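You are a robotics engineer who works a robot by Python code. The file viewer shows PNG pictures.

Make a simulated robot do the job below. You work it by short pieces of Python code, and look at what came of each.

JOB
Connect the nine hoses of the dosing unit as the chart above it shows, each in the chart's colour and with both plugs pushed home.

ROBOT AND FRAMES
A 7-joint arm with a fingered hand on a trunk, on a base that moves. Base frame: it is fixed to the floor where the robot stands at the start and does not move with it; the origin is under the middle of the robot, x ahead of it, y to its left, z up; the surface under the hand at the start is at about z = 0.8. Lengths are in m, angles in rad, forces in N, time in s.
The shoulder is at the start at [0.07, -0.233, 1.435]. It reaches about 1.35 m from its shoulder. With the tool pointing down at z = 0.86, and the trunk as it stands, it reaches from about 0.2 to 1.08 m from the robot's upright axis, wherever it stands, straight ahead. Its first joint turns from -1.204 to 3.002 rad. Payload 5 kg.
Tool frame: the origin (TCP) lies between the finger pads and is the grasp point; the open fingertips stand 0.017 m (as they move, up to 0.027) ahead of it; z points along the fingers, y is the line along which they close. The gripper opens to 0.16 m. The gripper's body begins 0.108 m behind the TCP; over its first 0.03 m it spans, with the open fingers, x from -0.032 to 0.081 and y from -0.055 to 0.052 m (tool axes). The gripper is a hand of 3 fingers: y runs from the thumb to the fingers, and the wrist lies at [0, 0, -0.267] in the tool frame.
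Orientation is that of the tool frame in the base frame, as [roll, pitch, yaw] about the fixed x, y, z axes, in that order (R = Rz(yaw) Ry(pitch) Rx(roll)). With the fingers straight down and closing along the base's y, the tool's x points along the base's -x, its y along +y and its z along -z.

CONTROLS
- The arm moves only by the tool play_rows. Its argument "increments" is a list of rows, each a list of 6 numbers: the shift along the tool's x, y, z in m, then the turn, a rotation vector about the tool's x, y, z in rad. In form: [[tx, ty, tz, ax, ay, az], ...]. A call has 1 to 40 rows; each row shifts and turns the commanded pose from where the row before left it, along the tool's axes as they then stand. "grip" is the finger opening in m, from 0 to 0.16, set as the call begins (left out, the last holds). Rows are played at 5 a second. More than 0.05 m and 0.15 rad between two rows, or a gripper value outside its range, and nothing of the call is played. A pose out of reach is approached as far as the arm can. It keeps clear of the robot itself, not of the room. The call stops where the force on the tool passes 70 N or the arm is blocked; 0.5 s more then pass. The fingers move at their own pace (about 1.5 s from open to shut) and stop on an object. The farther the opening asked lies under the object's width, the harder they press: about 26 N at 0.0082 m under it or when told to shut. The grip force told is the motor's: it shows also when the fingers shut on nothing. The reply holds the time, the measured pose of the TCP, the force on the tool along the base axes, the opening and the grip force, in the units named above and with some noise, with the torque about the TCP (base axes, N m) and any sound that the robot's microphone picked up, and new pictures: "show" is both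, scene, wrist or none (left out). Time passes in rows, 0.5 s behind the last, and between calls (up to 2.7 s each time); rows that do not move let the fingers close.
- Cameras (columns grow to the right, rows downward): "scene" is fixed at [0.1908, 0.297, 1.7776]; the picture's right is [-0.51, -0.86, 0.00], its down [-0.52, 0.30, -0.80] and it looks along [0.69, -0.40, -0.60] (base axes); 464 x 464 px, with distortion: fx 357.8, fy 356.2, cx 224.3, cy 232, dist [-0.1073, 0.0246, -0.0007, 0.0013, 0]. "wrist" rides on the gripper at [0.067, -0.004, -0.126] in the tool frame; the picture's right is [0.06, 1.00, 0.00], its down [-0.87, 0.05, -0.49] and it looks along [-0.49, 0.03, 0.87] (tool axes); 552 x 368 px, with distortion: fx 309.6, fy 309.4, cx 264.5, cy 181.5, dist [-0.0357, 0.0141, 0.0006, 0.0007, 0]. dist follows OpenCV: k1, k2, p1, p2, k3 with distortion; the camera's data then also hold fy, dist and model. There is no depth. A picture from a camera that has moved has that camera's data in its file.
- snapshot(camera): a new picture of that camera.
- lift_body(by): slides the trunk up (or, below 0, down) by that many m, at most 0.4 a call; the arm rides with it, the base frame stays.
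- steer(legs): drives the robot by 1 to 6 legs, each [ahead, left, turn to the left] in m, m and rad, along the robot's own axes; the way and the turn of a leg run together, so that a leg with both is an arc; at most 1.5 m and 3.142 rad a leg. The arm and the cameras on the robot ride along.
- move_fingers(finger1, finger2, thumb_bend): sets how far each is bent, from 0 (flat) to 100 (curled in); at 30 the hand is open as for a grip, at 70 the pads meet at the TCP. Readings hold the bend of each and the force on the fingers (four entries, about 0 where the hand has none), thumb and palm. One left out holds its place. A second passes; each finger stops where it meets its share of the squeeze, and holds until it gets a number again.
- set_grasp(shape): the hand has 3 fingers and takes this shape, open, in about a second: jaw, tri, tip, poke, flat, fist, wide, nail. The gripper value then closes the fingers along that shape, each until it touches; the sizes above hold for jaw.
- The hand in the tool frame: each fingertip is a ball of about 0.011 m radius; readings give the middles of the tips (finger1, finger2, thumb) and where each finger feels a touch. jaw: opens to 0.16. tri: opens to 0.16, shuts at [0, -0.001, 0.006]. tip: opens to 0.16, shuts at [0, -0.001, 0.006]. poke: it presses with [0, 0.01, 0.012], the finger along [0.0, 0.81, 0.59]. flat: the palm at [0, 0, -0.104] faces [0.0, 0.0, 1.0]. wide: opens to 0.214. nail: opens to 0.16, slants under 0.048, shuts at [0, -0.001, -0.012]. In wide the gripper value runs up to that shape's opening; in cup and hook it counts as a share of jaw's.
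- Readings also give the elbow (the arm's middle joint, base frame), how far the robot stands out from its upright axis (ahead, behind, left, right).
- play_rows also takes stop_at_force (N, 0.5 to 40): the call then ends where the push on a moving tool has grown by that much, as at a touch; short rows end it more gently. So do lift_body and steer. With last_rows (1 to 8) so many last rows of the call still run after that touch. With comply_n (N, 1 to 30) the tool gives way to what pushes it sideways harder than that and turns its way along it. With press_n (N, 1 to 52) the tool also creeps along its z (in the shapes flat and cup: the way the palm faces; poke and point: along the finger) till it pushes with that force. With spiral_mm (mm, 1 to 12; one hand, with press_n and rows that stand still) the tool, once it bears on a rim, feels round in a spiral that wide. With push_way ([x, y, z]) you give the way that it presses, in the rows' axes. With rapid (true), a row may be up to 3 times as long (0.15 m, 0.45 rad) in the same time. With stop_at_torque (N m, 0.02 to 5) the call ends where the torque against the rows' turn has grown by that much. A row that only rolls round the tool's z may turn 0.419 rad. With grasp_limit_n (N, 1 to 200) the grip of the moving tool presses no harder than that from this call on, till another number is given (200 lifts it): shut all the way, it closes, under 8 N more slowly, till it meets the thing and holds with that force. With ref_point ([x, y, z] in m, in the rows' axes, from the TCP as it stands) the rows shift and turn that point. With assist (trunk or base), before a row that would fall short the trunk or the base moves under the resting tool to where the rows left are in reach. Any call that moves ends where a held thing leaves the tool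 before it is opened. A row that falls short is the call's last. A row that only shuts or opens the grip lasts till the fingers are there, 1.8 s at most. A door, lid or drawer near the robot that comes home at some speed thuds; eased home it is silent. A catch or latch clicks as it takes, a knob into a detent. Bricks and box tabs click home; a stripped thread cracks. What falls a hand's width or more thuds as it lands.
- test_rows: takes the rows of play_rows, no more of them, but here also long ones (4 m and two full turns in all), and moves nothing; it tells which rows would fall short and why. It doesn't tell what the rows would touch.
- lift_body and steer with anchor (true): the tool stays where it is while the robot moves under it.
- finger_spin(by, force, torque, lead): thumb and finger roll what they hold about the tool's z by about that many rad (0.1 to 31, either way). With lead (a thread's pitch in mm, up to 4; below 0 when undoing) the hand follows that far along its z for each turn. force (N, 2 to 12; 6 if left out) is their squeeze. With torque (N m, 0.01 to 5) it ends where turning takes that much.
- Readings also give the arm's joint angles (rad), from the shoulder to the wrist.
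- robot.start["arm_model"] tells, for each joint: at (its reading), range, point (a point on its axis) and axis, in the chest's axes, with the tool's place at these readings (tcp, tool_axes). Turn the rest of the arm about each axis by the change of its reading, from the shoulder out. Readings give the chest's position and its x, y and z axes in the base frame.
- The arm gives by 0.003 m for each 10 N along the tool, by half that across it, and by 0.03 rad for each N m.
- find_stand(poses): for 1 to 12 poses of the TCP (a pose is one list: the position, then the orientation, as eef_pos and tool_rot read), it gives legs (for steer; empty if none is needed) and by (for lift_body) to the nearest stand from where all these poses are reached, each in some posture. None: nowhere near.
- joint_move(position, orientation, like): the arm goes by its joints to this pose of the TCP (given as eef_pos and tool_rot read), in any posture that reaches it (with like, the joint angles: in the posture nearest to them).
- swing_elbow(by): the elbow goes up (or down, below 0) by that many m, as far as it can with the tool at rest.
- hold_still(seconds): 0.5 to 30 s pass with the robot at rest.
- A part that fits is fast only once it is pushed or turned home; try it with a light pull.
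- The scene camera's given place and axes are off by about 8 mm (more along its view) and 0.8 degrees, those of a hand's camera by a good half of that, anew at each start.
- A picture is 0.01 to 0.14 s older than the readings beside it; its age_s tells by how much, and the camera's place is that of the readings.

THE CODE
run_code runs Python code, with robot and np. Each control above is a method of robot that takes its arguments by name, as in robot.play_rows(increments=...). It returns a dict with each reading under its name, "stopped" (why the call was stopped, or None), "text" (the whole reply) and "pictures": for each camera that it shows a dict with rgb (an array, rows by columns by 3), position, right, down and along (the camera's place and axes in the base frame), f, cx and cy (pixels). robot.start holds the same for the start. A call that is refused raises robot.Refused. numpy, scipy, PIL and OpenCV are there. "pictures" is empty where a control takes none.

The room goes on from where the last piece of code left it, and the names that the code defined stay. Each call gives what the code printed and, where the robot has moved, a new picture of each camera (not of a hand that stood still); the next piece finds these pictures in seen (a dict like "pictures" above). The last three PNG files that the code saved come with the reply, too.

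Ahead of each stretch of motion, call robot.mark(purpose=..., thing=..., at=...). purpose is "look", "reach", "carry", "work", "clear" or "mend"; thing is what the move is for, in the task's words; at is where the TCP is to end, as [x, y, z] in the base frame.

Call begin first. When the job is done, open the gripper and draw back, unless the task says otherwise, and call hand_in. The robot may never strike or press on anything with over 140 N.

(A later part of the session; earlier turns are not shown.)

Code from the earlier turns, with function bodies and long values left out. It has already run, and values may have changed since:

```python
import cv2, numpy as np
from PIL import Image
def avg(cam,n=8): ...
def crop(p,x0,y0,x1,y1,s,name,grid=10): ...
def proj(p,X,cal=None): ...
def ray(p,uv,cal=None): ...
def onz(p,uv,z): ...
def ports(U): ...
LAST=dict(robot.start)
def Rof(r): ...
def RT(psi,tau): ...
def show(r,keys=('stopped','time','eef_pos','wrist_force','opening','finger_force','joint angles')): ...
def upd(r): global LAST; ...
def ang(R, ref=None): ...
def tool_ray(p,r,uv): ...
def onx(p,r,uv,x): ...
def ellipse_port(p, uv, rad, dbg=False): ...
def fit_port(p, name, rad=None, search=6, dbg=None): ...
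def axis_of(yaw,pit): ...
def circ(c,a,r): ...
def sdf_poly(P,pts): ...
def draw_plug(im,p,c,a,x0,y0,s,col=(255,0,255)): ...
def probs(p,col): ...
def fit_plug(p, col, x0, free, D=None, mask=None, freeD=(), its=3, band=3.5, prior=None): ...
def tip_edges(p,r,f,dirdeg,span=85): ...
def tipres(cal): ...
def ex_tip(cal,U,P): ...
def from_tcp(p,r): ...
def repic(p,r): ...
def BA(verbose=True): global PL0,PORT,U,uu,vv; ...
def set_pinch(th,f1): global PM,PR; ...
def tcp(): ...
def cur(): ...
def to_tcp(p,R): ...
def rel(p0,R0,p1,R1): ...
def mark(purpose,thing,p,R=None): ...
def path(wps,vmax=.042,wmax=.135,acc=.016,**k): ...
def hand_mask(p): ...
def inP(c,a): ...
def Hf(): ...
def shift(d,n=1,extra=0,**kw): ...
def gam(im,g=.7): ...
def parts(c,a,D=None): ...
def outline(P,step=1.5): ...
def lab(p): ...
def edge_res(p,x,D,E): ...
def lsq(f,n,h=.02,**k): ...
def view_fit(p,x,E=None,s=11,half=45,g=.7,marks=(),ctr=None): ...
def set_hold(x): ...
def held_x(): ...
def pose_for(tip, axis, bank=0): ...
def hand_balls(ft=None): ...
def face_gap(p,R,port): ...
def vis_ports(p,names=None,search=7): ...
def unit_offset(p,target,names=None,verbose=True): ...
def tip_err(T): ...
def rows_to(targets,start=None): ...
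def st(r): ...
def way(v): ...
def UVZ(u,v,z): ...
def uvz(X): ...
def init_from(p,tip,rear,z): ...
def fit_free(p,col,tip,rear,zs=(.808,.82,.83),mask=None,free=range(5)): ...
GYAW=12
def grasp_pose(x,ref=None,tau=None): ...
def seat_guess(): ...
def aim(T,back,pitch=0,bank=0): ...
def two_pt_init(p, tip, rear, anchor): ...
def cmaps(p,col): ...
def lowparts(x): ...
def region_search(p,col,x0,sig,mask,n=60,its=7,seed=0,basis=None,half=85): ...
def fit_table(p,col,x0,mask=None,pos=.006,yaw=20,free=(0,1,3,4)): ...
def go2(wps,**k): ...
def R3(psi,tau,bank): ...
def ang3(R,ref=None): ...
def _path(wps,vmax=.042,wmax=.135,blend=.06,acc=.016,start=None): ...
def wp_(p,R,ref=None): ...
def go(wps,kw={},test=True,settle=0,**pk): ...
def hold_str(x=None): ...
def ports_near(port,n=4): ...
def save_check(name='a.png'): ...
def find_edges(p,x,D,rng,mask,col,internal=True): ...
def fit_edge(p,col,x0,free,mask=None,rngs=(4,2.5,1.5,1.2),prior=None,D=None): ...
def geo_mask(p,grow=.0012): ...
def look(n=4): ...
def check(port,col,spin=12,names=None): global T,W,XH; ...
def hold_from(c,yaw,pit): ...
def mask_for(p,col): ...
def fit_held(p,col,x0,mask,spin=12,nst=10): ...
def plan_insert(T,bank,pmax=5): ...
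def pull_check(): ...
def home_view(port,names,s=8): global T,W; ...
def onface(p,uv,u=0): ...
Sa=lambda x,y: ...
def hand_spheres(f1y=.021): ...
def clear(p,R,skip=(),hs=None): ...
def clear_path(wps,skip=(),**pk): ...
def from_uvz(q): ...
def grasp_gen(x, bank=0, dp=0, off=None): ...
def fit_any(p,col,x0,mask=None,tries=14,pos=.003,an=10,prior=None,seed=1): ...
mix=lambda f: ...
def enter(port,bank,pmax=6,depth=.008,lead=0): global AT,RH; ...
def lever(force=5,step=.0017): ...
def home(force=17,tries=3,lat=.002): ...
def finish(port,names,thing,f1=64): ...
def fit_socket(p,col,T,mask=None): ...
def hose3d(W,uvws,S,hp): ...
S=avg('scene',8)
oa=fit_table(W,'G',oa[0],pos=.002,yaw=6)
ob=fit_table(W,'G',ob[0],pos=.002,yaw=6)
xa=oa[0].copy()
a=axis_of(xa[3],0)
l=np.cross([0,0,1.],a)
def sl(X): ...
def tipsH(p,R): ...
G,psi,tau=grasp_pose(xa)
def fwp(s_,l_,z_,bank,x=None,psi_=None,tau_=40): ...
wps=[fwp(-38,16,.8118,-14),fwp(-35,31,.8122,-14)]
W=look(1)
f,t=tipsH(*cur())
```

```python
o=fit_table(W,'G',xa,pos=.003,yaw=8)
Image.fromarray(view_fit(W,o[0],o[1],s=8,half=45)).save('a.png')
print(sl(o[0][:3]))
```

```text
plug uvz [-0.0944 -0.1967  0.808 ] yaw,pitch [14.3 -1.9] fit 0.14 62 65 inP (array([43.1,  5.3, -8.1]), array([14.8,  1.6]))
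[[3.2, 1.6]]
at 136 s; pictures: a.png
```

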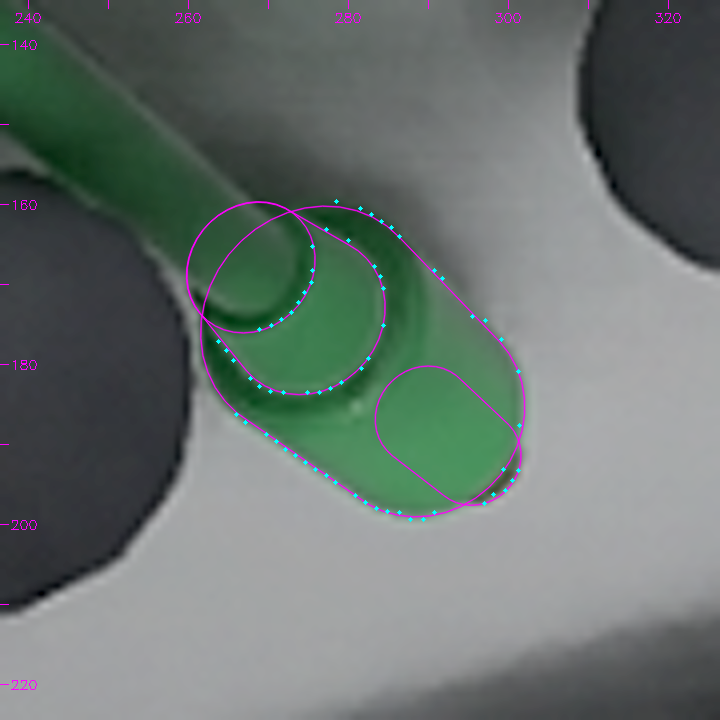

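```python
xg=(xa+o[0])/2; xg[2]=.808; xg[4]=0; xa=xg; a=axis_of(xa[3],0); l=np.cross([0,0,1.],a)
G,Rg=grasp_gen(xg,0,10); G=G+[0,0,-.0005]
f,t=tipsH(G,Rg); print(sl(f),f[2],sl(t),t[2])
wps=[fwp(-31,20,.8150,-4,tau_=44),fwp(-12,20,.8148,0,tau_=48),wp_(G,Rg)]
print(clear_path(wps,vmax=.014,acc=.007))
r=go2(wps,vmax=.014,acc=.007,settle=1)
W=look(2); x0=xg.copy(); o=fit_table(W,'G',x0,pos=.004,yaw=8); print(hold_str(o[0]))
Image.fromarray(view_fit(W,o[0],o[1],s=6,half=70)).save('a.png')
```

```text
[[0.6, 25.6]] 0.8165460799183443 [[-10.4, -17.0]] 0.8134593887157974
(6, {'table': (-1, 'th', 3), 'unit': (97, 'f1-TB', 5), 'plugs': (240, 'f1-KIT', 0), 'blue': (183, 'wrist', 0), 'yel': (219, 'f1', 0)})
7 rows; err mm [-28.7  -5.9   1.6] ang [ 0.4 42.9 -6.2] | stopped in row 4: the held thing left the tool; the commanded pose is now the measured one t 138.0 F [-0.3, 0.3, 5.6] ff [5.3, 0.0, 0.1, 0.0, 0.0, 0.1] 
6 rows; err mm [-1.5 -4.4  2.8] ang [ 0.6 49.8 -1. ] | None t 139.4 F [-4.4, -3.0, 10.7] ff [0.0, 0.0, 0.0, 0.0, 0.0, 0.0] 
plug uvz [-0.0998 -0.2007  0.808 ] yaw,pitch [20.6 12.6] fit 0.19 17 18 inP (array([ 5.8,  2.4, -7.5]), array([19.8, 12.9]))
(array([ 4.4,  2.4, -8.4]), array([19.3,  3.7]))
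at 140 s; pictures: scene, wrist, a.png
```

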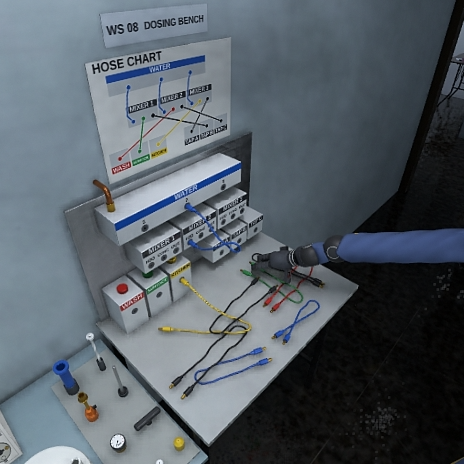

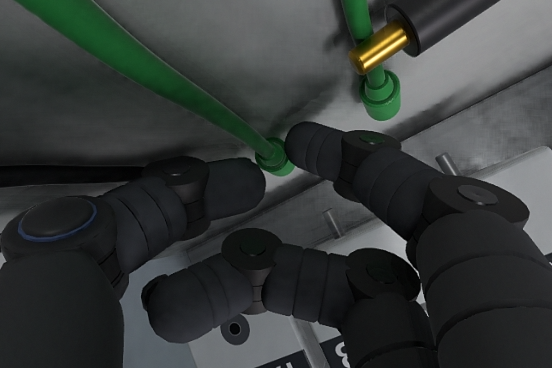

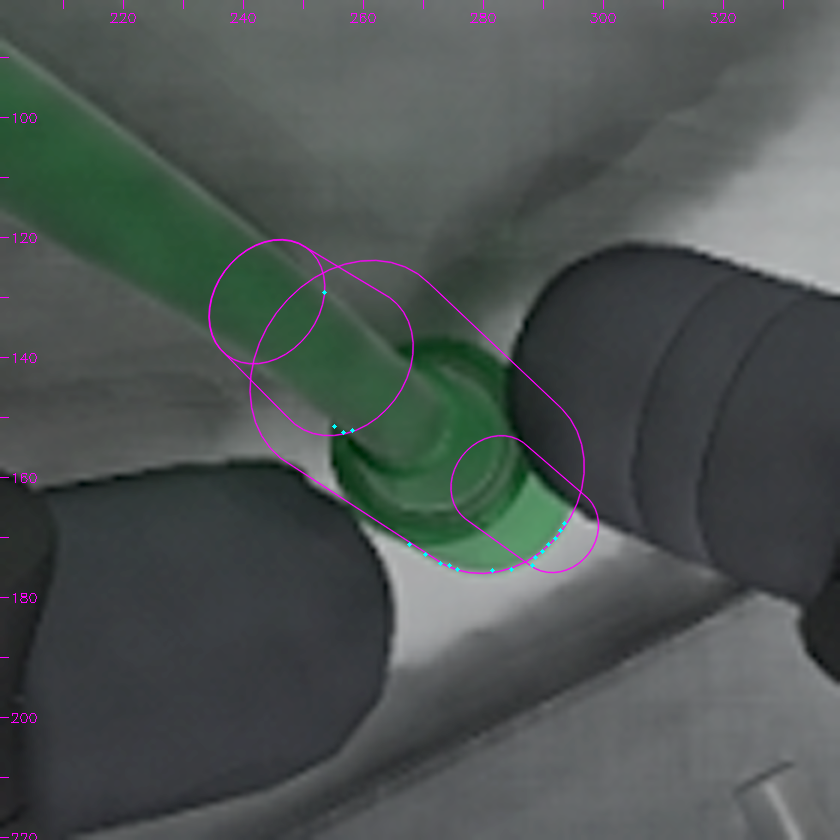

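```python
t_,d_=ray(W,[(271,154)]); c_=t_+d_[0]*.148; print(uvz(c_))
x0=np.r_[c_+axis_of(np.radians(12),0)*.013,np.radians(12),0]
o=fit_any(W,'G',x0,tries=10,pos=.003,an=6)
Image.fromarray(np.hstack([view_fit(W,o[0],o[1],s=6,half=70),gam(crop(W,0,90,280,370,3,None,20)[:840],.5)[:834].repeat(1,0) if False else view_fit(W,o[0],None,s=6,half=70,ctr=(150,170),g=.5)])).save('a.png')
print(uvz(cur()[0]),clear(*cur()))
```

```text
[-0.091  -0.2024  0.8066]
plug uvz [-0.0878 -0.2014  0.8085] yaw,pitch [12.4 -4.5] fit 0.12 57 59 in hand (array([16.1,  4.9, -9.8]), array([ 12.1, -13.9]))
[-0.1059 -0.2014  0.8155] {'table': (4, 'th'), 'unit': (98, 'f1-TB'), 'plugs': (251, 'f1-KIT'), 'blue': (242, 'wrist'), 'yel': (237, 'f1')}
at 140 s; pictures: a.png
```

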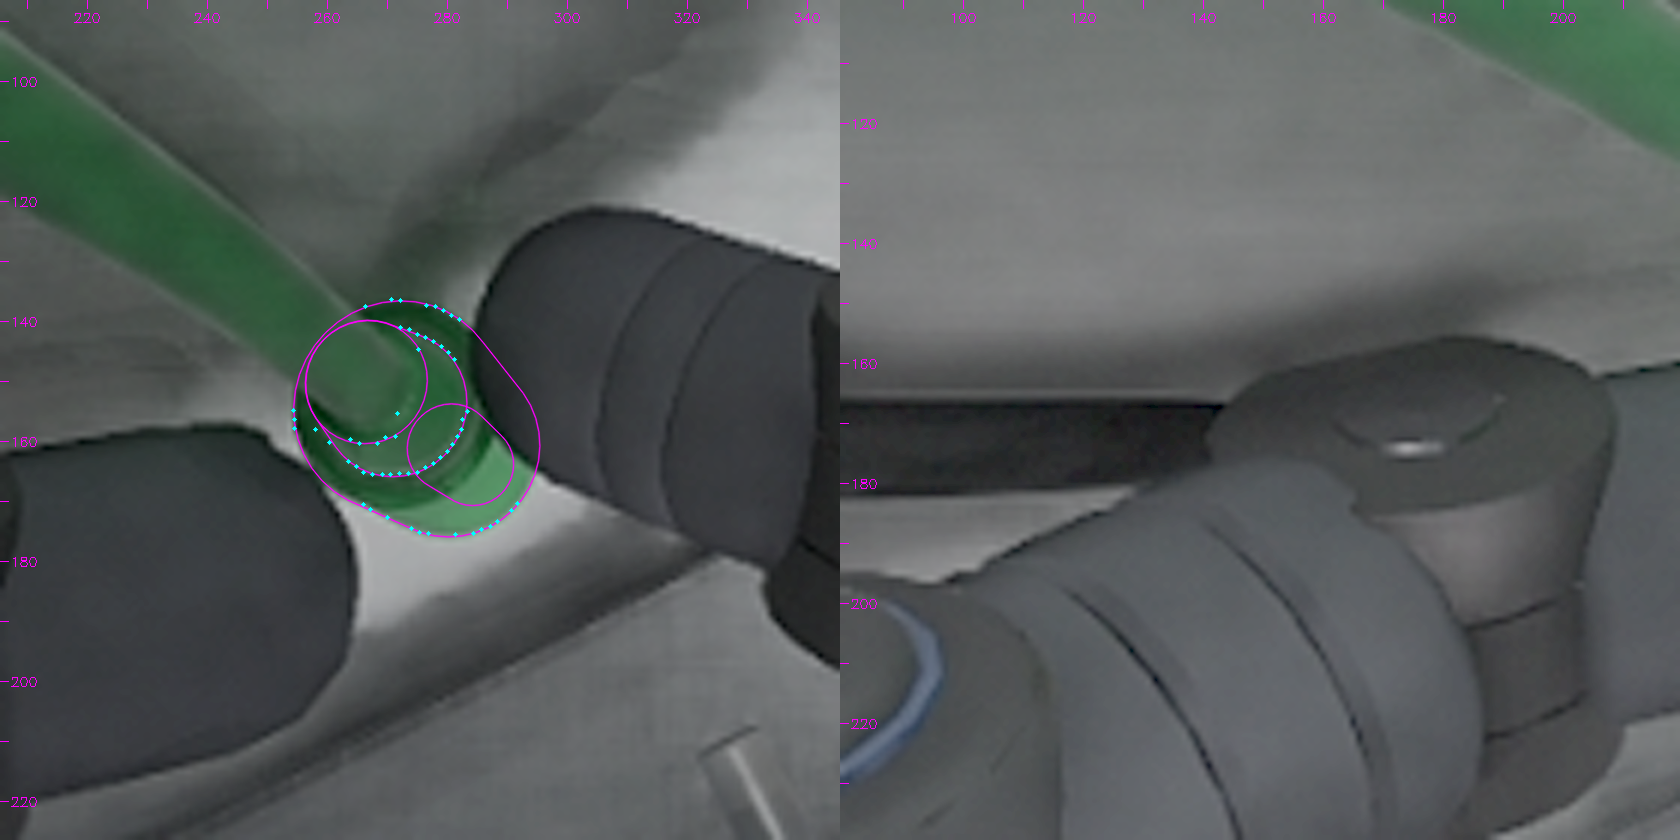

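```python
F=np.array(LAST['wrist_force']);M=np.array(LAST['moment']); print(F,M)
r0=np.cross(F,M)/(F@F); pt,Rt=tcp(); d=F/np.linalg.norm(F)
for z in(.80,.806,.815):
    X=pt+r0+d*(z-(pt+r0)[2])/d[2]; print(z,uvz(X),(Rt.T@(X-pt)).round(3))
for k,(c,r_) in hand_balls().items(): X=pt+Rt@np.array(c); print(k,uvz(X),round(X[2]-r_,4))
print(LAST['text'])
```

```text
[-4.4 -3.  10.7] [-0.44  0.24 -0.12]
0.8 [-0.1259 -0.237   0.8   ] [ 0.008 -0.042 -0.006]
0.806 [-0.1287 -0.2379  0.806 ] [ 0.006 -0.041 -0.012]
0.815 [-0.133  -0.2393  0.815 ] [ 0.001 -0.04  -0.021]
f1 [-0.101  -0.1838  0.8152] 0.8042
th [-0.1103 -0.2181  0.8169] 0.8059
f1dip [-0.114  -0.1689  0.839 ] 0.824
f1pip [-0.1399 -0.157   0.8714] 0.8534
f2dip [-0.1237 -0.2186  0.8512] 0.8362
f2pip [-0.1255 -0.186   0.8811] 0.8631
f2tip [-0.1433 -0.2375  0.8514] 0.8404
thdip [-0.1323 -0.2389  0.8172] 0.8022
thpip [-0.1649 -0.2559  0.83  ] 0.812
time: 139.4
eef_pos: [1.0204, -0.3481, 0.8204]
tool_rot: [2.521, 0.687, 2.618]
wrist_force: [-4.4, -3.0, 10.7]
moment: [-0.44, 0.24, -0.12]
opening: 0.0195
finger_force: 0.0
shape: fingers
bend: [67.0, 100.0, 66.0]
finger forces: [0.0, 0.0, 0.0, 0.0, 0.0, 0.0]
fingertips: [[0.0148, 0.0171, 0.0056], [-0.0154, -0.0255, -0.0522], [-0.0002, -0.0137, -0.004]]
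joint angles: [1.037, 0.843, -1.532, 1.353, -0.206, -0.257, 0.483]
elbow: [0.4194, -0.6275, 1.2321]
joints allow a turn about the tool's z of: [4.538, -4.014]
trunk travel left (down, up): [-0.826, 0.114]
robot x, y, heading: [-0.0028, -0.0001, -0.001]
stands out: [1.036, 0.28, 0.28, 0.717]
chest position: [0.0046, -0.007, 1.4364]
chest axes: [[1.0, -0.0003, -0.0031], [0.0003, 1.0, 0.0047], [0.0031, -0.0047, 1.0]]
at 140 s; pictures: none, as the robot has not moved
```

```python
xg=o[0].copy(); xg[2]=.808; xg[4]=0; xa=xg; a=axis_of(xa[3],0); l=np.cross([0,0,1.],a)
r=upd(robot.move_fingers(finger1=63)); print(r['fingertips'],r['bend'])
G,Rg=grasp_gen(xg,-3,3,[.0075,.002,-.0052]); print(clear(G,Rg))
p0=cur()[0]
r=go2([wp_((p0+G)/2+[0,0,.002],Rg),wp_(G,Rg)],vmax=.01,acc=.006,settle=1)
W=look(2); o=fit_any(W,'G',xg,tries=10,pos=.003,an=6); print(LAST['fingertips'])
Image.fromarray(view_fit(W,o[0],o[1],s=6,half=70)).save('a.png')
```

```text
[[0.0149, 0.0249, 0.0055], [-0.0154, -0.0255, -0.0522], [-0.0002, -0.0137, -0.004]] [63.0, 100.0, 66.0]
{'table': (3, 'th'), 'unit': (86, 'f1-TB'), 'plugs': (245, 'f1-KIT'), 'blue': (221, 'wrist'), 'yel': (236, 'f1')}
4 rows; err mm [ 0.   1.9 -0.6] ang [ 0.4 43.6 -3.1] | None t 141.6 F [-5.3, -2.7, 12.2] ff [0.0, 0.0, 0.0, 0.0, 0.0, 0.0] 
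plug uvz [-0.0848 -0.1983  0.8079] yaw,pitch [12.7 -3.9] fit 0.14 67 74 in hand (array([ 9.2,  3.9, -5.1]), array([12.6, -6.8]))
[[0.0149, 0.0249, 0.0055], [-0.0154, -0.0255, -0.0522], [-0.0002, -0.0137, -0.004]]
at 142 s; pictures: scene, wrist, a.png
```

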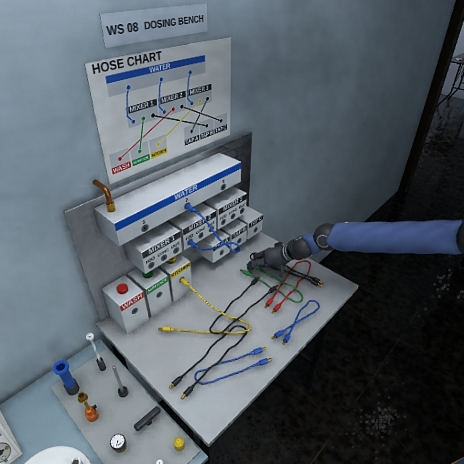

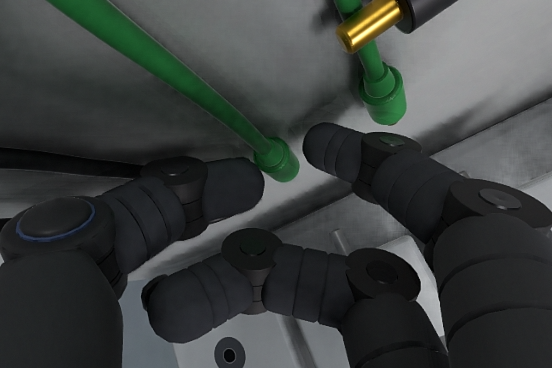

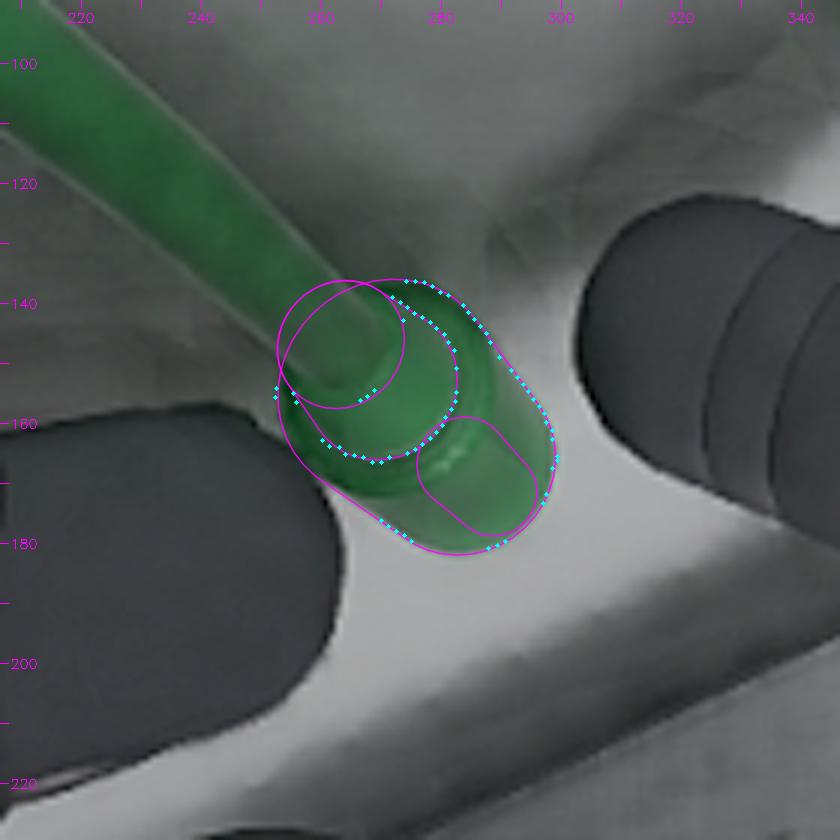

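```python
set_hold(o[0])
r=upd(robot.move_fingers(finger1=78)); st(r); print(r['fingertips'],r['bend'])
c,(yw,pit)=hold_str(); hold_from(c-[4,2,0],yw,pit)
W=look(2); o=fit_held(W,'G',held_x(),mask_for(W,'G'),spin=8); set_hold(o[0])
Image.fromarray(view_fit(W,o[0],o[1],s=8,half=50)).save('a.png')
```

```text
None | t 142.9 F(u,v,z) [-1.7  1.8 12.1] mean [-3.63, 0.13, 12.69] ff [15.2, 0.1, 0.0, 0.1, 12.9, 0.0] []
[[0.0141, 0.011, 0.0006], [-0.0154, -0.0255, -0.0522], [0.0007, -0.016, -0.0064]] [71.0, 100.0, 63.0]
held (array([ 6.4,  0.4, -5.4]), array([16.4, -4.3])) 0.15 39 44
at 143 s; pictures: scene, wrist, a.png
```

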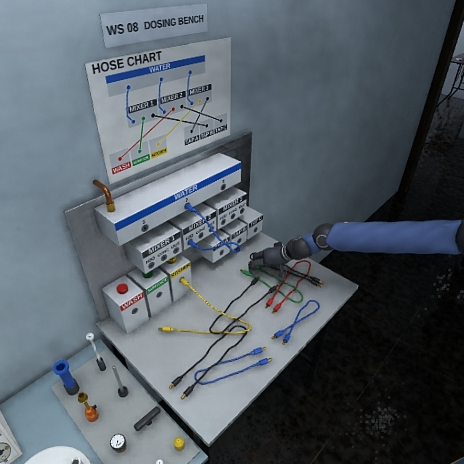

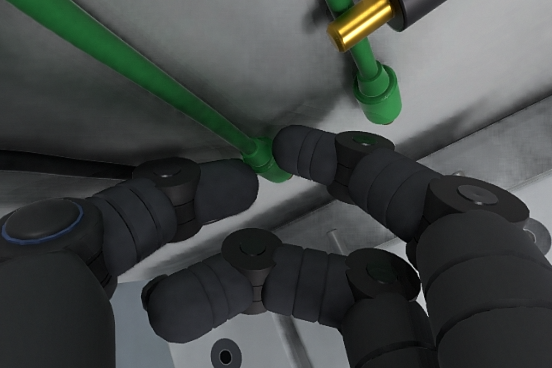

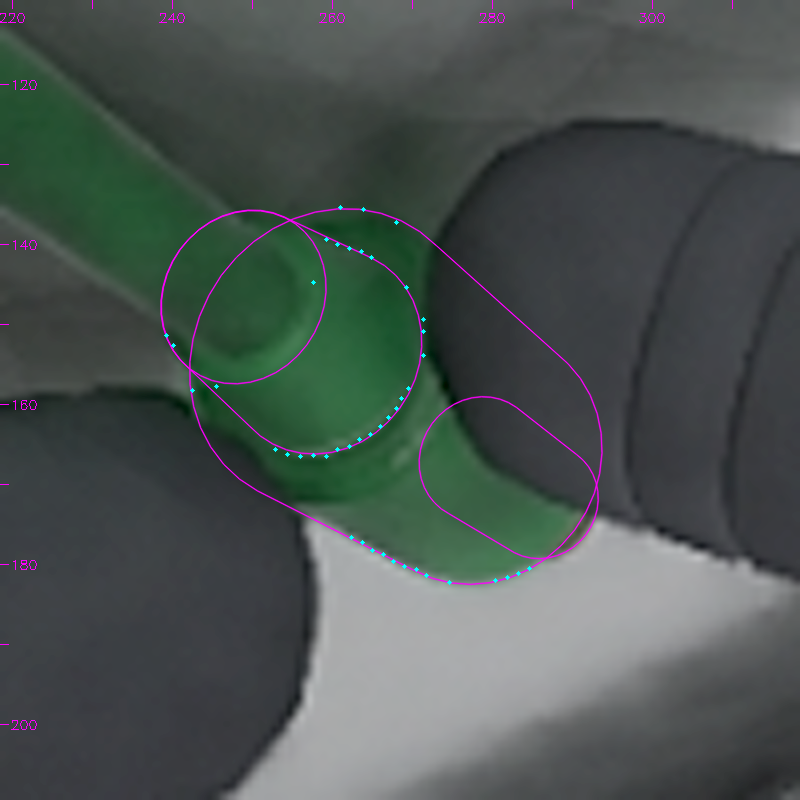

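```python
T=PORT['SURF']; pp,Rp=aim(T,.016,0,-45); print(uvz(pp),ang3(Rp),clear(pp,Rp)); ph,Rh=aim(T,-.0157,0,-45); print(clear(ph,Rh),face_gap(ph,Rh,'SURF'))
psp,tap,bap=ang3(Rp); p0,R0=cur(); ps0,ta0,ba0=ang3(R0)
wps=[(p0+[0,0,.035],ps0,ta0,-10),(UVZ(-.18,-.17,.965),psp,tap,-48),(UVZ(-.28,-.03,1.0),psp,tap,-52),(UVZ(-.25,.13,.985),psp,tap,-52),(UVZ(-.12,.2,.915),psp,tap,bap),wp_(pp,Rp)]
print(clear_path(wps)); rows,poses=path(wps); print(robot.test_rows(increments=rows)['text'])
```

```text
[-0.0517  0.2045  0.8873] (np.float64(-6.7938099454466805), np.float64(60.18477850186076), np.float64(-42.72969218052715)) {'table': (64, 'f1'), 'unit': (35, 'f1-SURF'), 'plugs': (74, 'th-KIT'), 'blue': (147, 'th'), 'yel': (75, 'th')}
{'table': (64, 'f1'), 'unit': (3, 'f1-SURF'), 'plugs': (67, 'th-KIT'), 'blue': (142, 'th'), 'yel': (70, 'th')} {'f1': 9.0, 'th': 16.6, 'f1dip': 10.1, 'f1pip': 29.8, 'f2dip': 19.9, 'f2pip': 15.3, 'f2tip': 43.9, 'thdip': 31.9, 'thpip': 60.7}
(22, {'table': (14, 'f1', 0), 'unit': (35, 'f1-SURF', 21), 'plugs': (74, 'th-KIT', 21), 'blue': (70, 'f2', 11), 'yel': (75, 'th', 21)})
every row is in reach
fingertips at the last pose, as now bent (base frame): [[0.954, 0.069, 0.877], [0.922, 0.05, 0.939], [0.953, 0.047, 0.9]]
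at 143 s; pictures: scene, wrist
```

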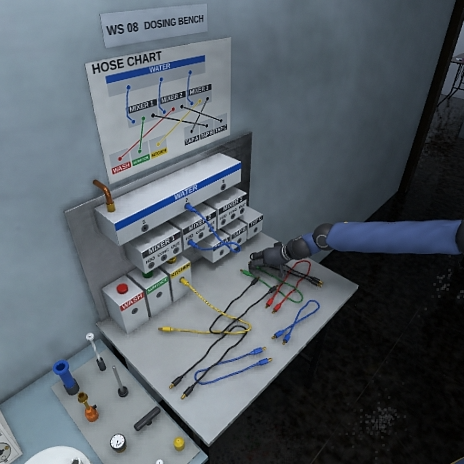

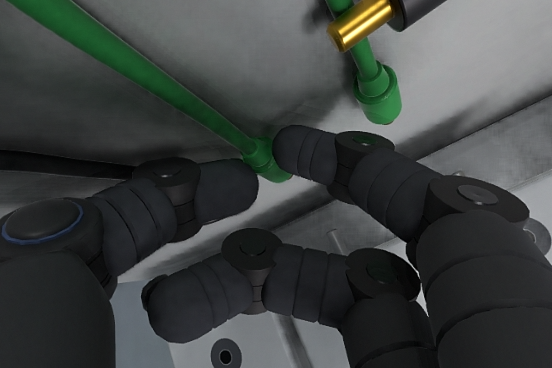

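```python
mark('carry','green hose plug to SURFACE',pp,Rp)
r=go2([wps[0],(UVZ(-.16,-.17,.975),psp,tap,-48),(UVZ(-.245,-.02,1.01),psp,tap,-52)])
W=look(1); o=fit_held(W,'G',held_x(),mask_for(W,'G'),spin=10); set_hold(o[0])
S=avg('scene',2); crop(S,150,220,350,400,5,'s.png',10)
Image.fromarray(view_fit(W,o[0],o[1],s=8,half=50)).save('a.png')
```

```text
13 rows; err mm [-1.6 -1.4 -3.3] ang [ -6.4  60.1 -51.5] | None t 146.9 F [0.5, 1.0, -0.8] ff [12.7, 0.1, 0.0, 0.0, 12.8, 0.0] 
held (array([ 6.1, -2.1, -8.8]), array([  7. , -17.8])) 0.37 22 31
at 147 s; pictures: scene, wrist, s.png, a.png
```

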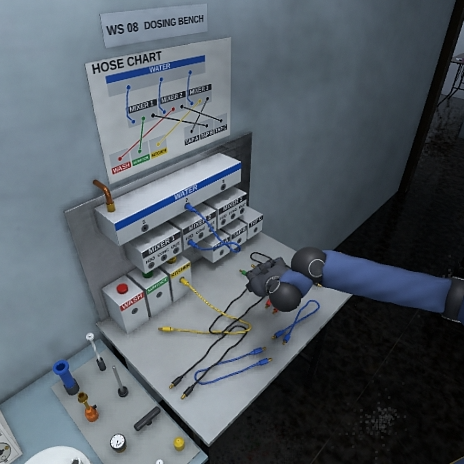

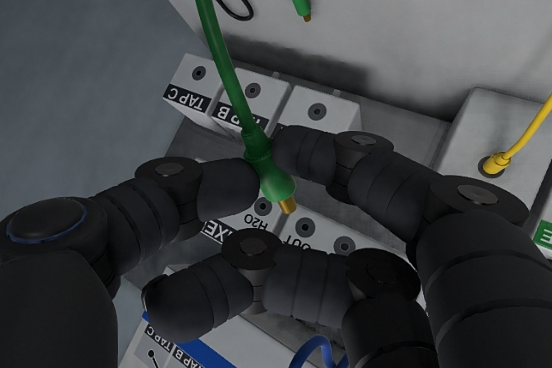

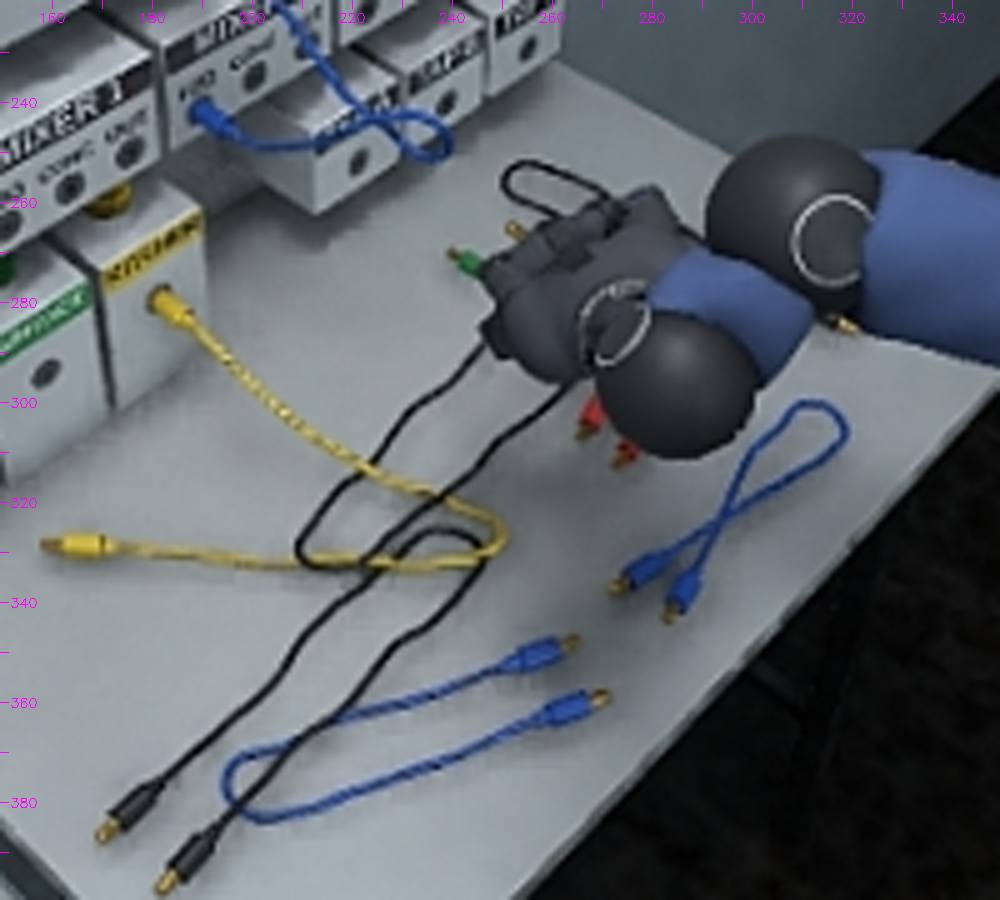

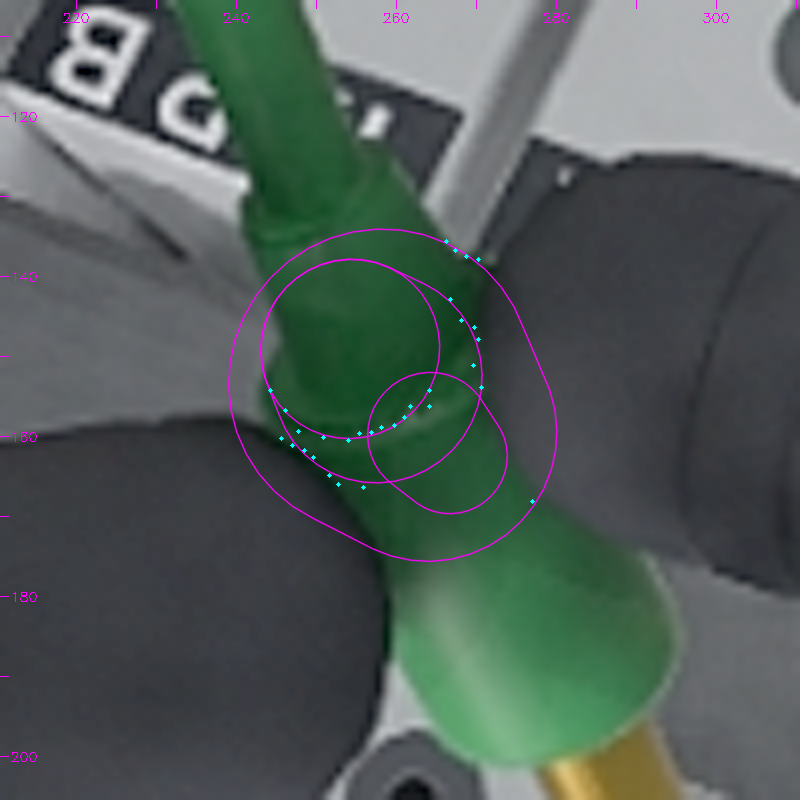

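```python
W=look(2)
hold_from([5,0,-4],16,30)
o=fit_any(W,'G',held_x(),tries=16,pos=.002,an=8); set_hold(o[0])
Image.fromarray(np.hstack([view_fit(W,o[0],o[1],s=7,half=60),gam(crop(W,190,0,350,120,7,None),.7)])).save('a.png')
print('Gb tip',uvz(onz(W,[(307,19)],.808)))
```

```text
plug uvz [-0.2376 -0.0246  1.0081] yaw,pitch [39.1 25.9] fit 0.17 55 63 in hand (array([ 9.7, -1. , -2.6]), array([ 3.8, 30.6]))
Gb tip [-0.0606 -0.1405  0.808 ]
at 147 s; pictures: a.png
```

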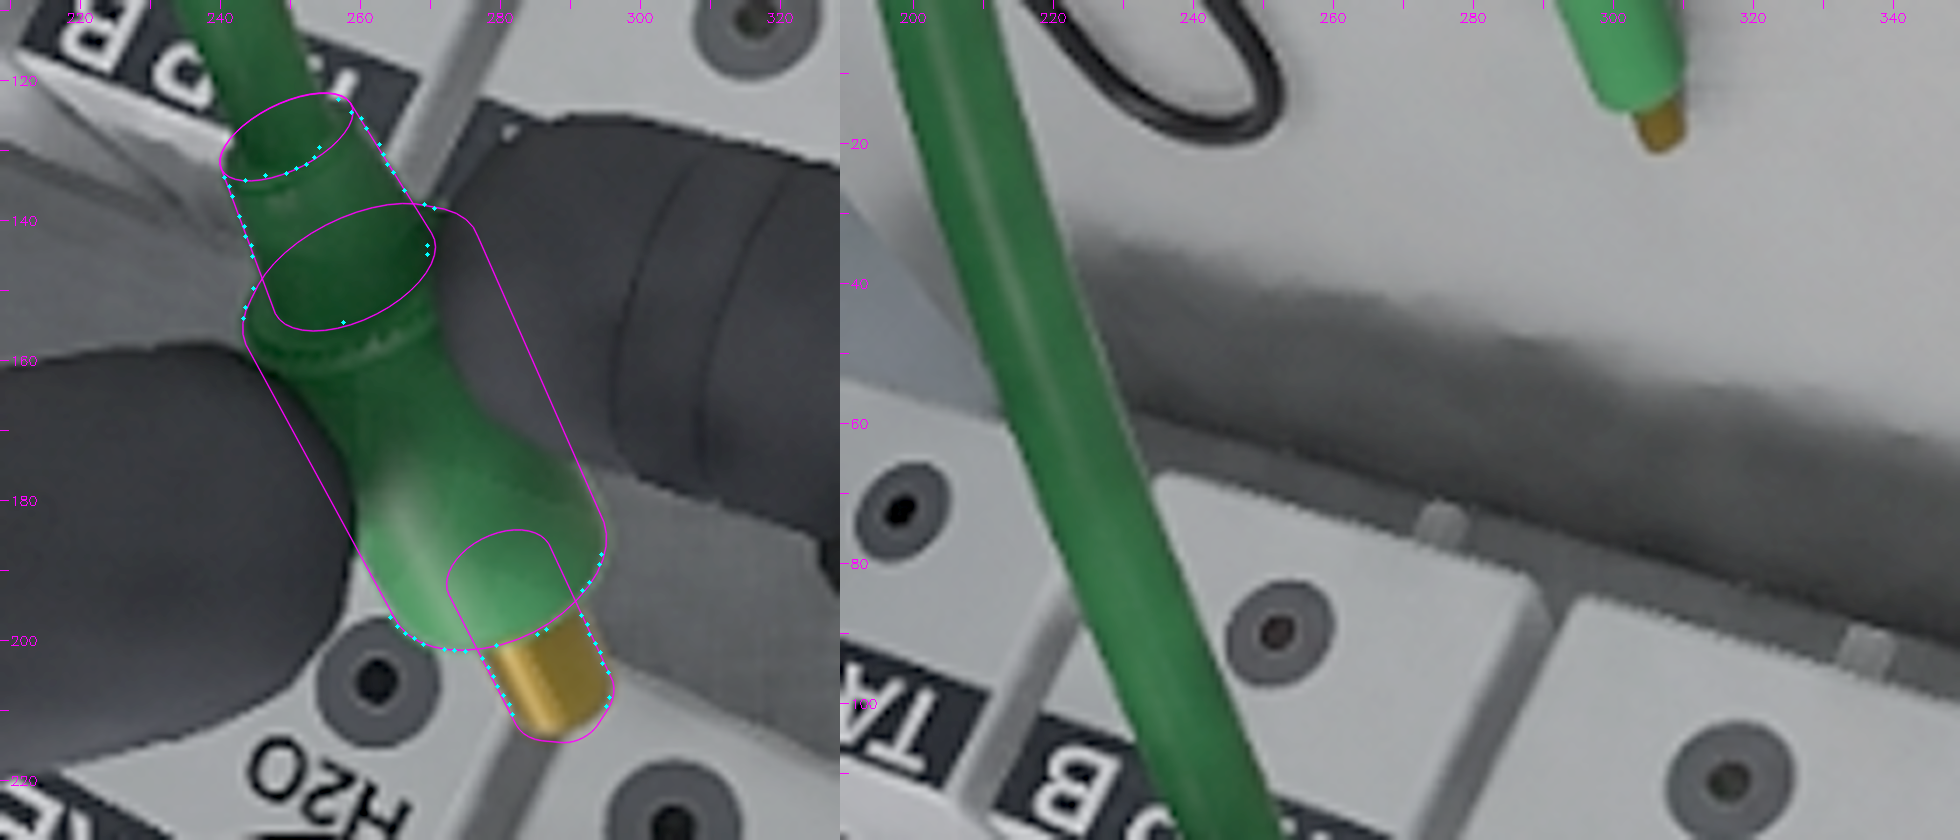

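```python
wps=[(UVZ(-.255,.11,.985),0,50,-18),(UVZ(-.18,.195,.925),2,46,8),(UVZ(-.085,.2,.878),3,42,12)]
print(clear_path(wps))
r=go2(wps)
W=look(1); o=fit_any(W,'G',held_x(),tries=12,pos=.002,an=10); set_hold(o[0])
S=avg('scene',2); crop(S,150,220,350,400,5,'s.png',10)
Image.fromarray(view_fit(W,o[0],o[1],s=8,half=50)).save('a.png')
```

```text
(13, {'table': (59, 'th', 12), 'unit': (70, 'f1-SURF', 12), 'plugs': (70, 'th-KIT', 12), 'blue': (49, 'f2', 0), 'yel': (37, 'th', 12)})
13 rows; err mm [ 5.2 -1.1 -0.8] ang [ 2.8 42.  11.9] | None t 151.1 F [-0.3, -0.7, -0.8] ff [13.9, 0.0, 0.1, 0.1, 14.7, 0.0] 
plug uvz [-0.0694  0.1952  0.8731] yaw,pitch [ 6.  32.1] fit 0.13 64 69 in hand (array([11. , -0.7, -4.4]), array([10.2, 28.6]))
at 152 s; pictures: scene, wrist, s.png, a.png
```

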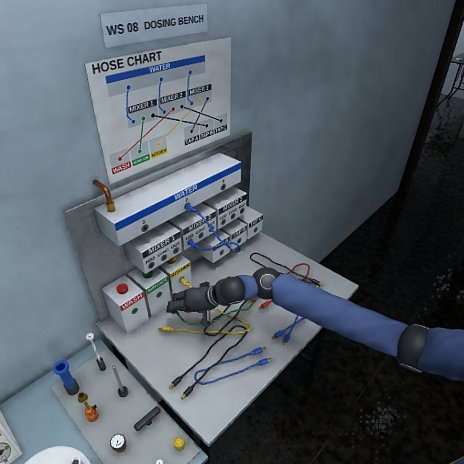

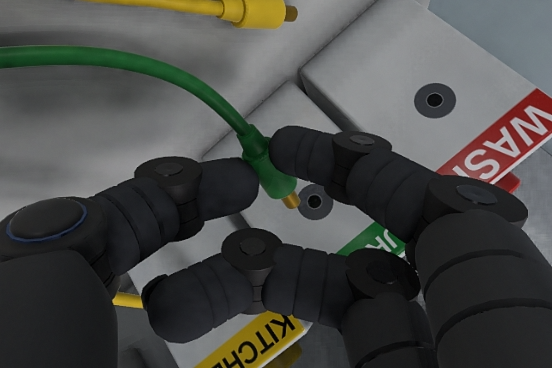

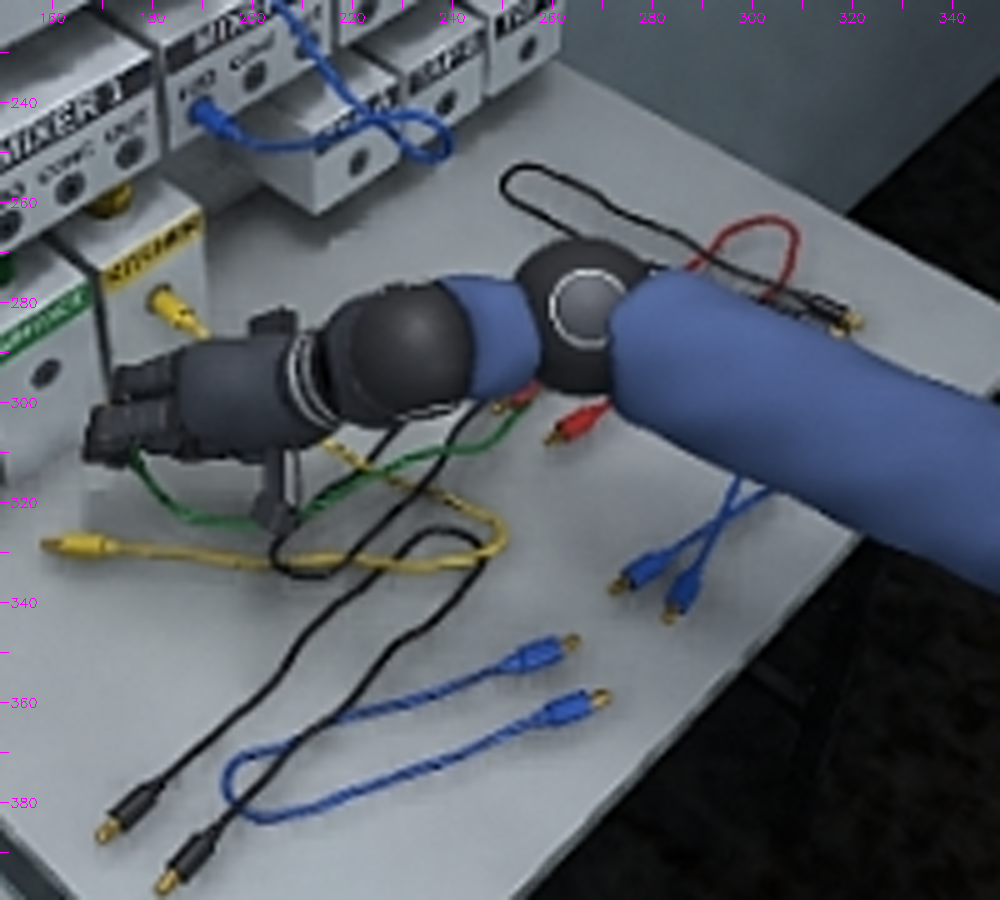

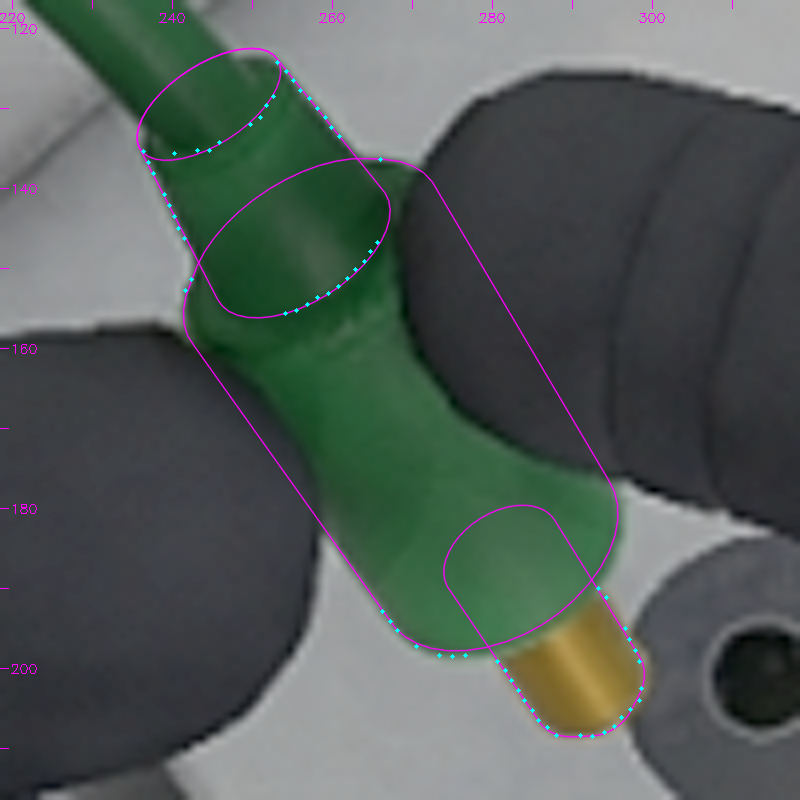

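```python
robot.mark(purpose='mend',thing='green hose plug, level it with the free finger',at=[float(v) for v in tcp()[0]])
print(LAST['fingertips'],LAST['bend'])
r=upd(robot.move_fingers(finger2=86)); st(r); print(r['fingertips'],r['bend']); print([ (k,v) for k,v in r.items() if 'touch' in k])
W=look(1); crop(W,130,90,400,368,3,'a.png',20)
```

```text
[[0.0153, 0.0097, 0.0004], [-0.0154, -0.0255, -0.0522], [-0.0001, -0.0147, -0.0053]] [72.0, 100.0, 64.0]
None | t 152.9 F(u,v,z) [0.2 0.1 0.5] mean [-0.26, -0.27, 0.17] ff [12.4, 0.0, 0.0, 0.0, 14.2, 0.0] []
[[0.0148, 0.0067, 0.0003], [-0.0151, -0.0193, -0.0362], [0.0005, -0.0169, -0.003]] [72.0, 91.0, 64.0]
[('touch', [[0.0108, 0.0026, 0.0065], None, [0.006, -0.0126, 0.0067]])]
at 153 s; pictures: scene, wrist, a.png
```

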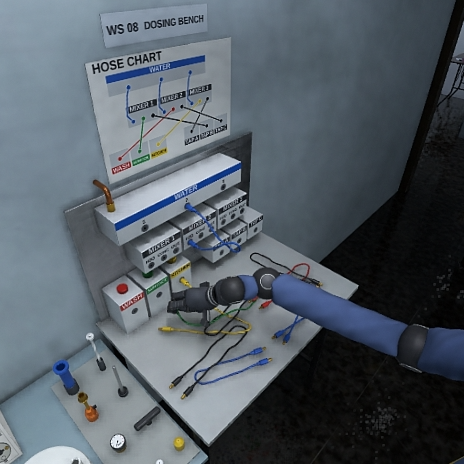

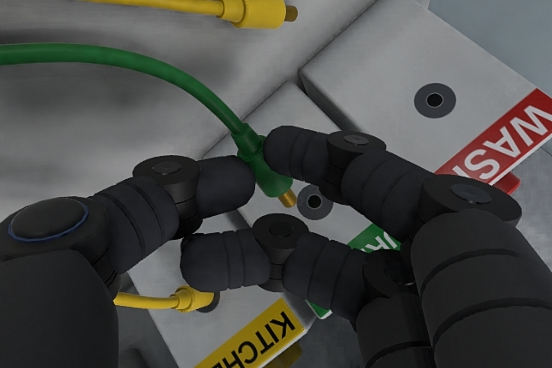

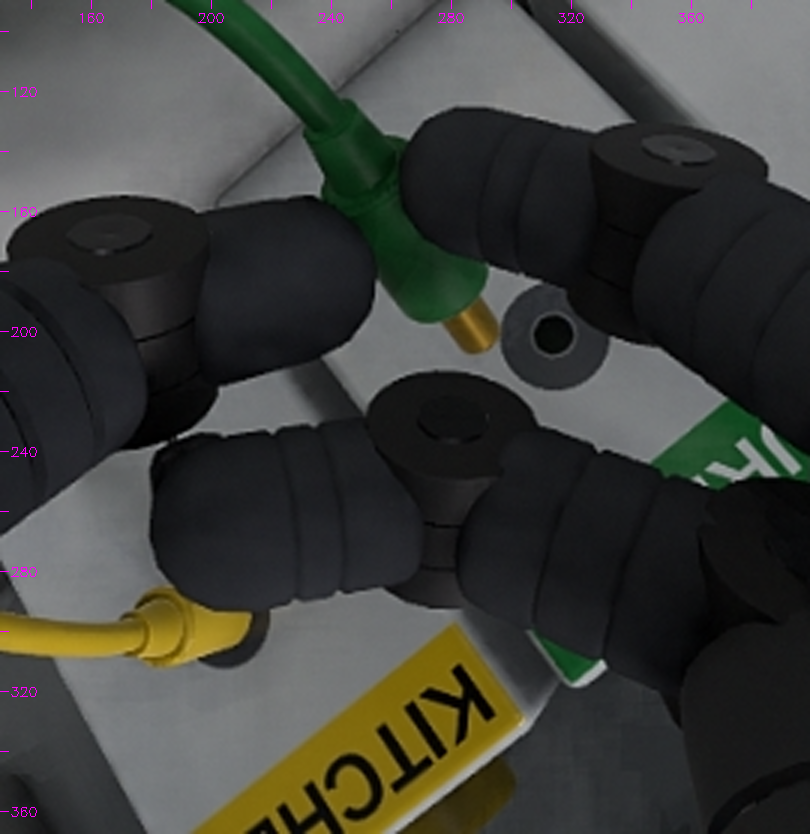

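```python
q=robot.snapshot(camera='wrist'); print(q['text'])
print(LAST['text'])
```

```text
taken
time: 152.9
eef_pos: [0.9377, 0.0421, 0.8804]
tool_rot: [2.383, 0.452, 2.593]
wrist_force: [0.2, 0.2, 0.5]
mean force: [-0.26, -0.27, 0.17]
moment: [-0.04, -0.02, 0.03]
opening: 0.0136
finger_force: 13.3
shape: fingers
bend: [72.0, 91.0, 64.0]
finger forces: [12.4, 0.0, 0.0, 0.0, 14.2, 0.0]
fingertips: [[0.0148, 0.0067, 0.0003], [-0.0151, -0.0193, -0.0362], [0.0005, -0.0169, -0.003]]
touch: [[0.0108, 0.0026, 0.0065], -, [0.006, -0.0126, 0.0067]]
joint angles: [0.574, 0.34, -0.696, 1.571, -0.627, -0.775, 0.283]
elbow: [0.3877, -0.3964, 1.0022]
trunk travel left (down, up): [-0.826, 0.114]
robot x, y, heading: [-0.0028, -0.0001, -0.001]
stands out: [0.953, 0.28, 0.28, 0.498]
chest position: [0.0062, -0.0035, 1.4351]
chest axes: [[1.0, 0.0, -0.0043], [0.0, 1.0, 0.0029], [0.0043, -0.0029, 1.0]]
at 156 s; pictures: none, as the robot has not moved
```

```python
W2_=look(1); Image.fromarray(np.hstack([gam(crop(W,130,110,400,340,3,None,20),.6),gam(crop(W2_,130,110,400,340,3,None,20),.6)])).save('a.png')
```

```text
at 159 s; pictures: a.png
```

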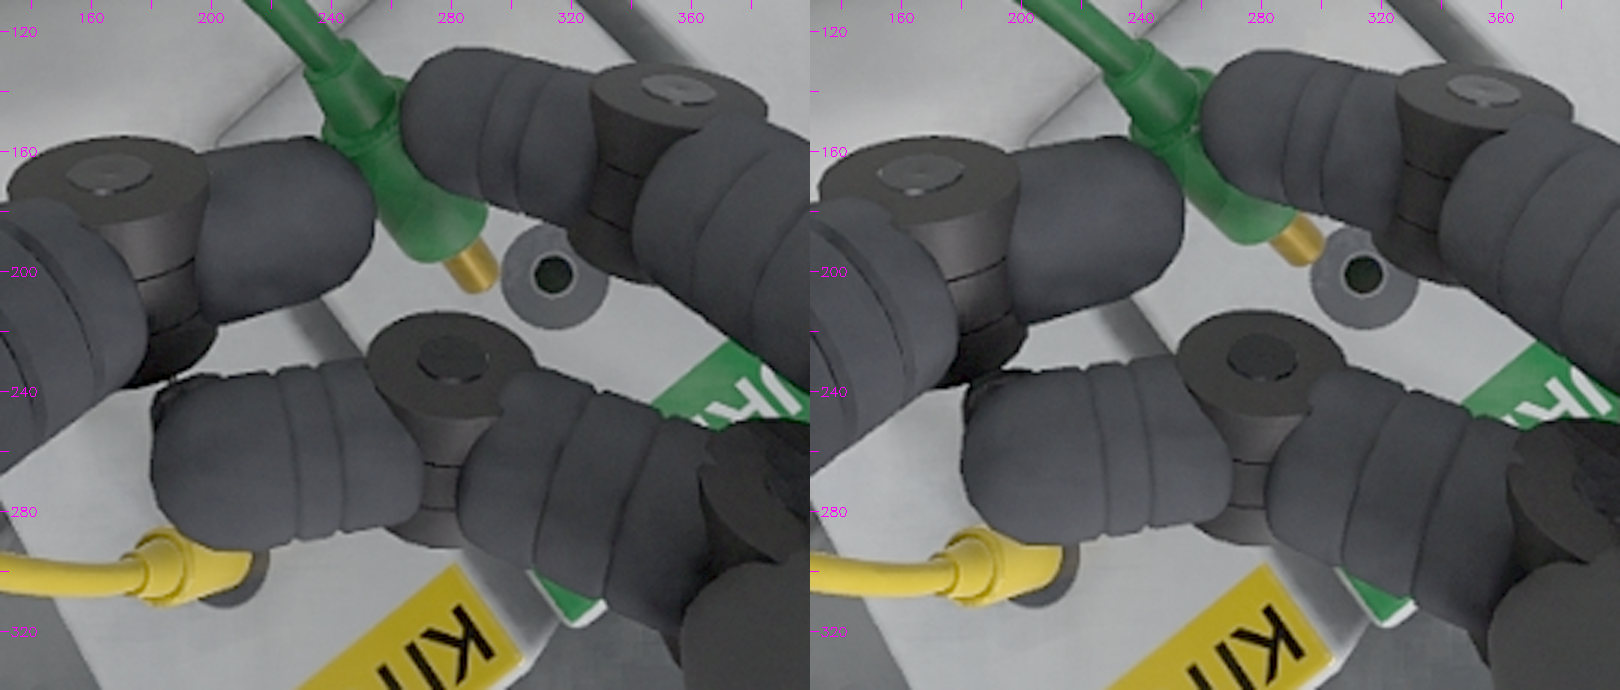

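```python
r=upd(robot.move_fingers(finger2=100)); st(r); print(r['fingertips'],r['bend'],r['touch'])
c,(yw,pit)=hold_str(); hold_from(c+[0,0,-1],yw+6,pit-8)
W=look(1); o=fit_any(W,'G',held_x(),tries=12,pos=.002,an=8); set_hold(o[0])
Image.fromarray(view_fit(W,o[0],o[1],s=8,half=50)).save('a.png')
```

```text
None | t 162.5 F(u,v,z) [-0.   0.2 -0.1] mean [-0.15, -0.02, 0.05] ff [0.1, 0.1, 0.0, 0.1, 0.0, 0.1] [('heard', 'thud')]
Traceback (most recent call last):
  File "code91", line 2, in <module>
    r=upd(robot.move_fingers(finger2=100)); st(r); print(r['fingertips'],r['bend'],r['touch'])
                                                                                   ~^^^^^^^^^
KeyError: 'touch'
at 163 s; pictures: scene, wrist
```

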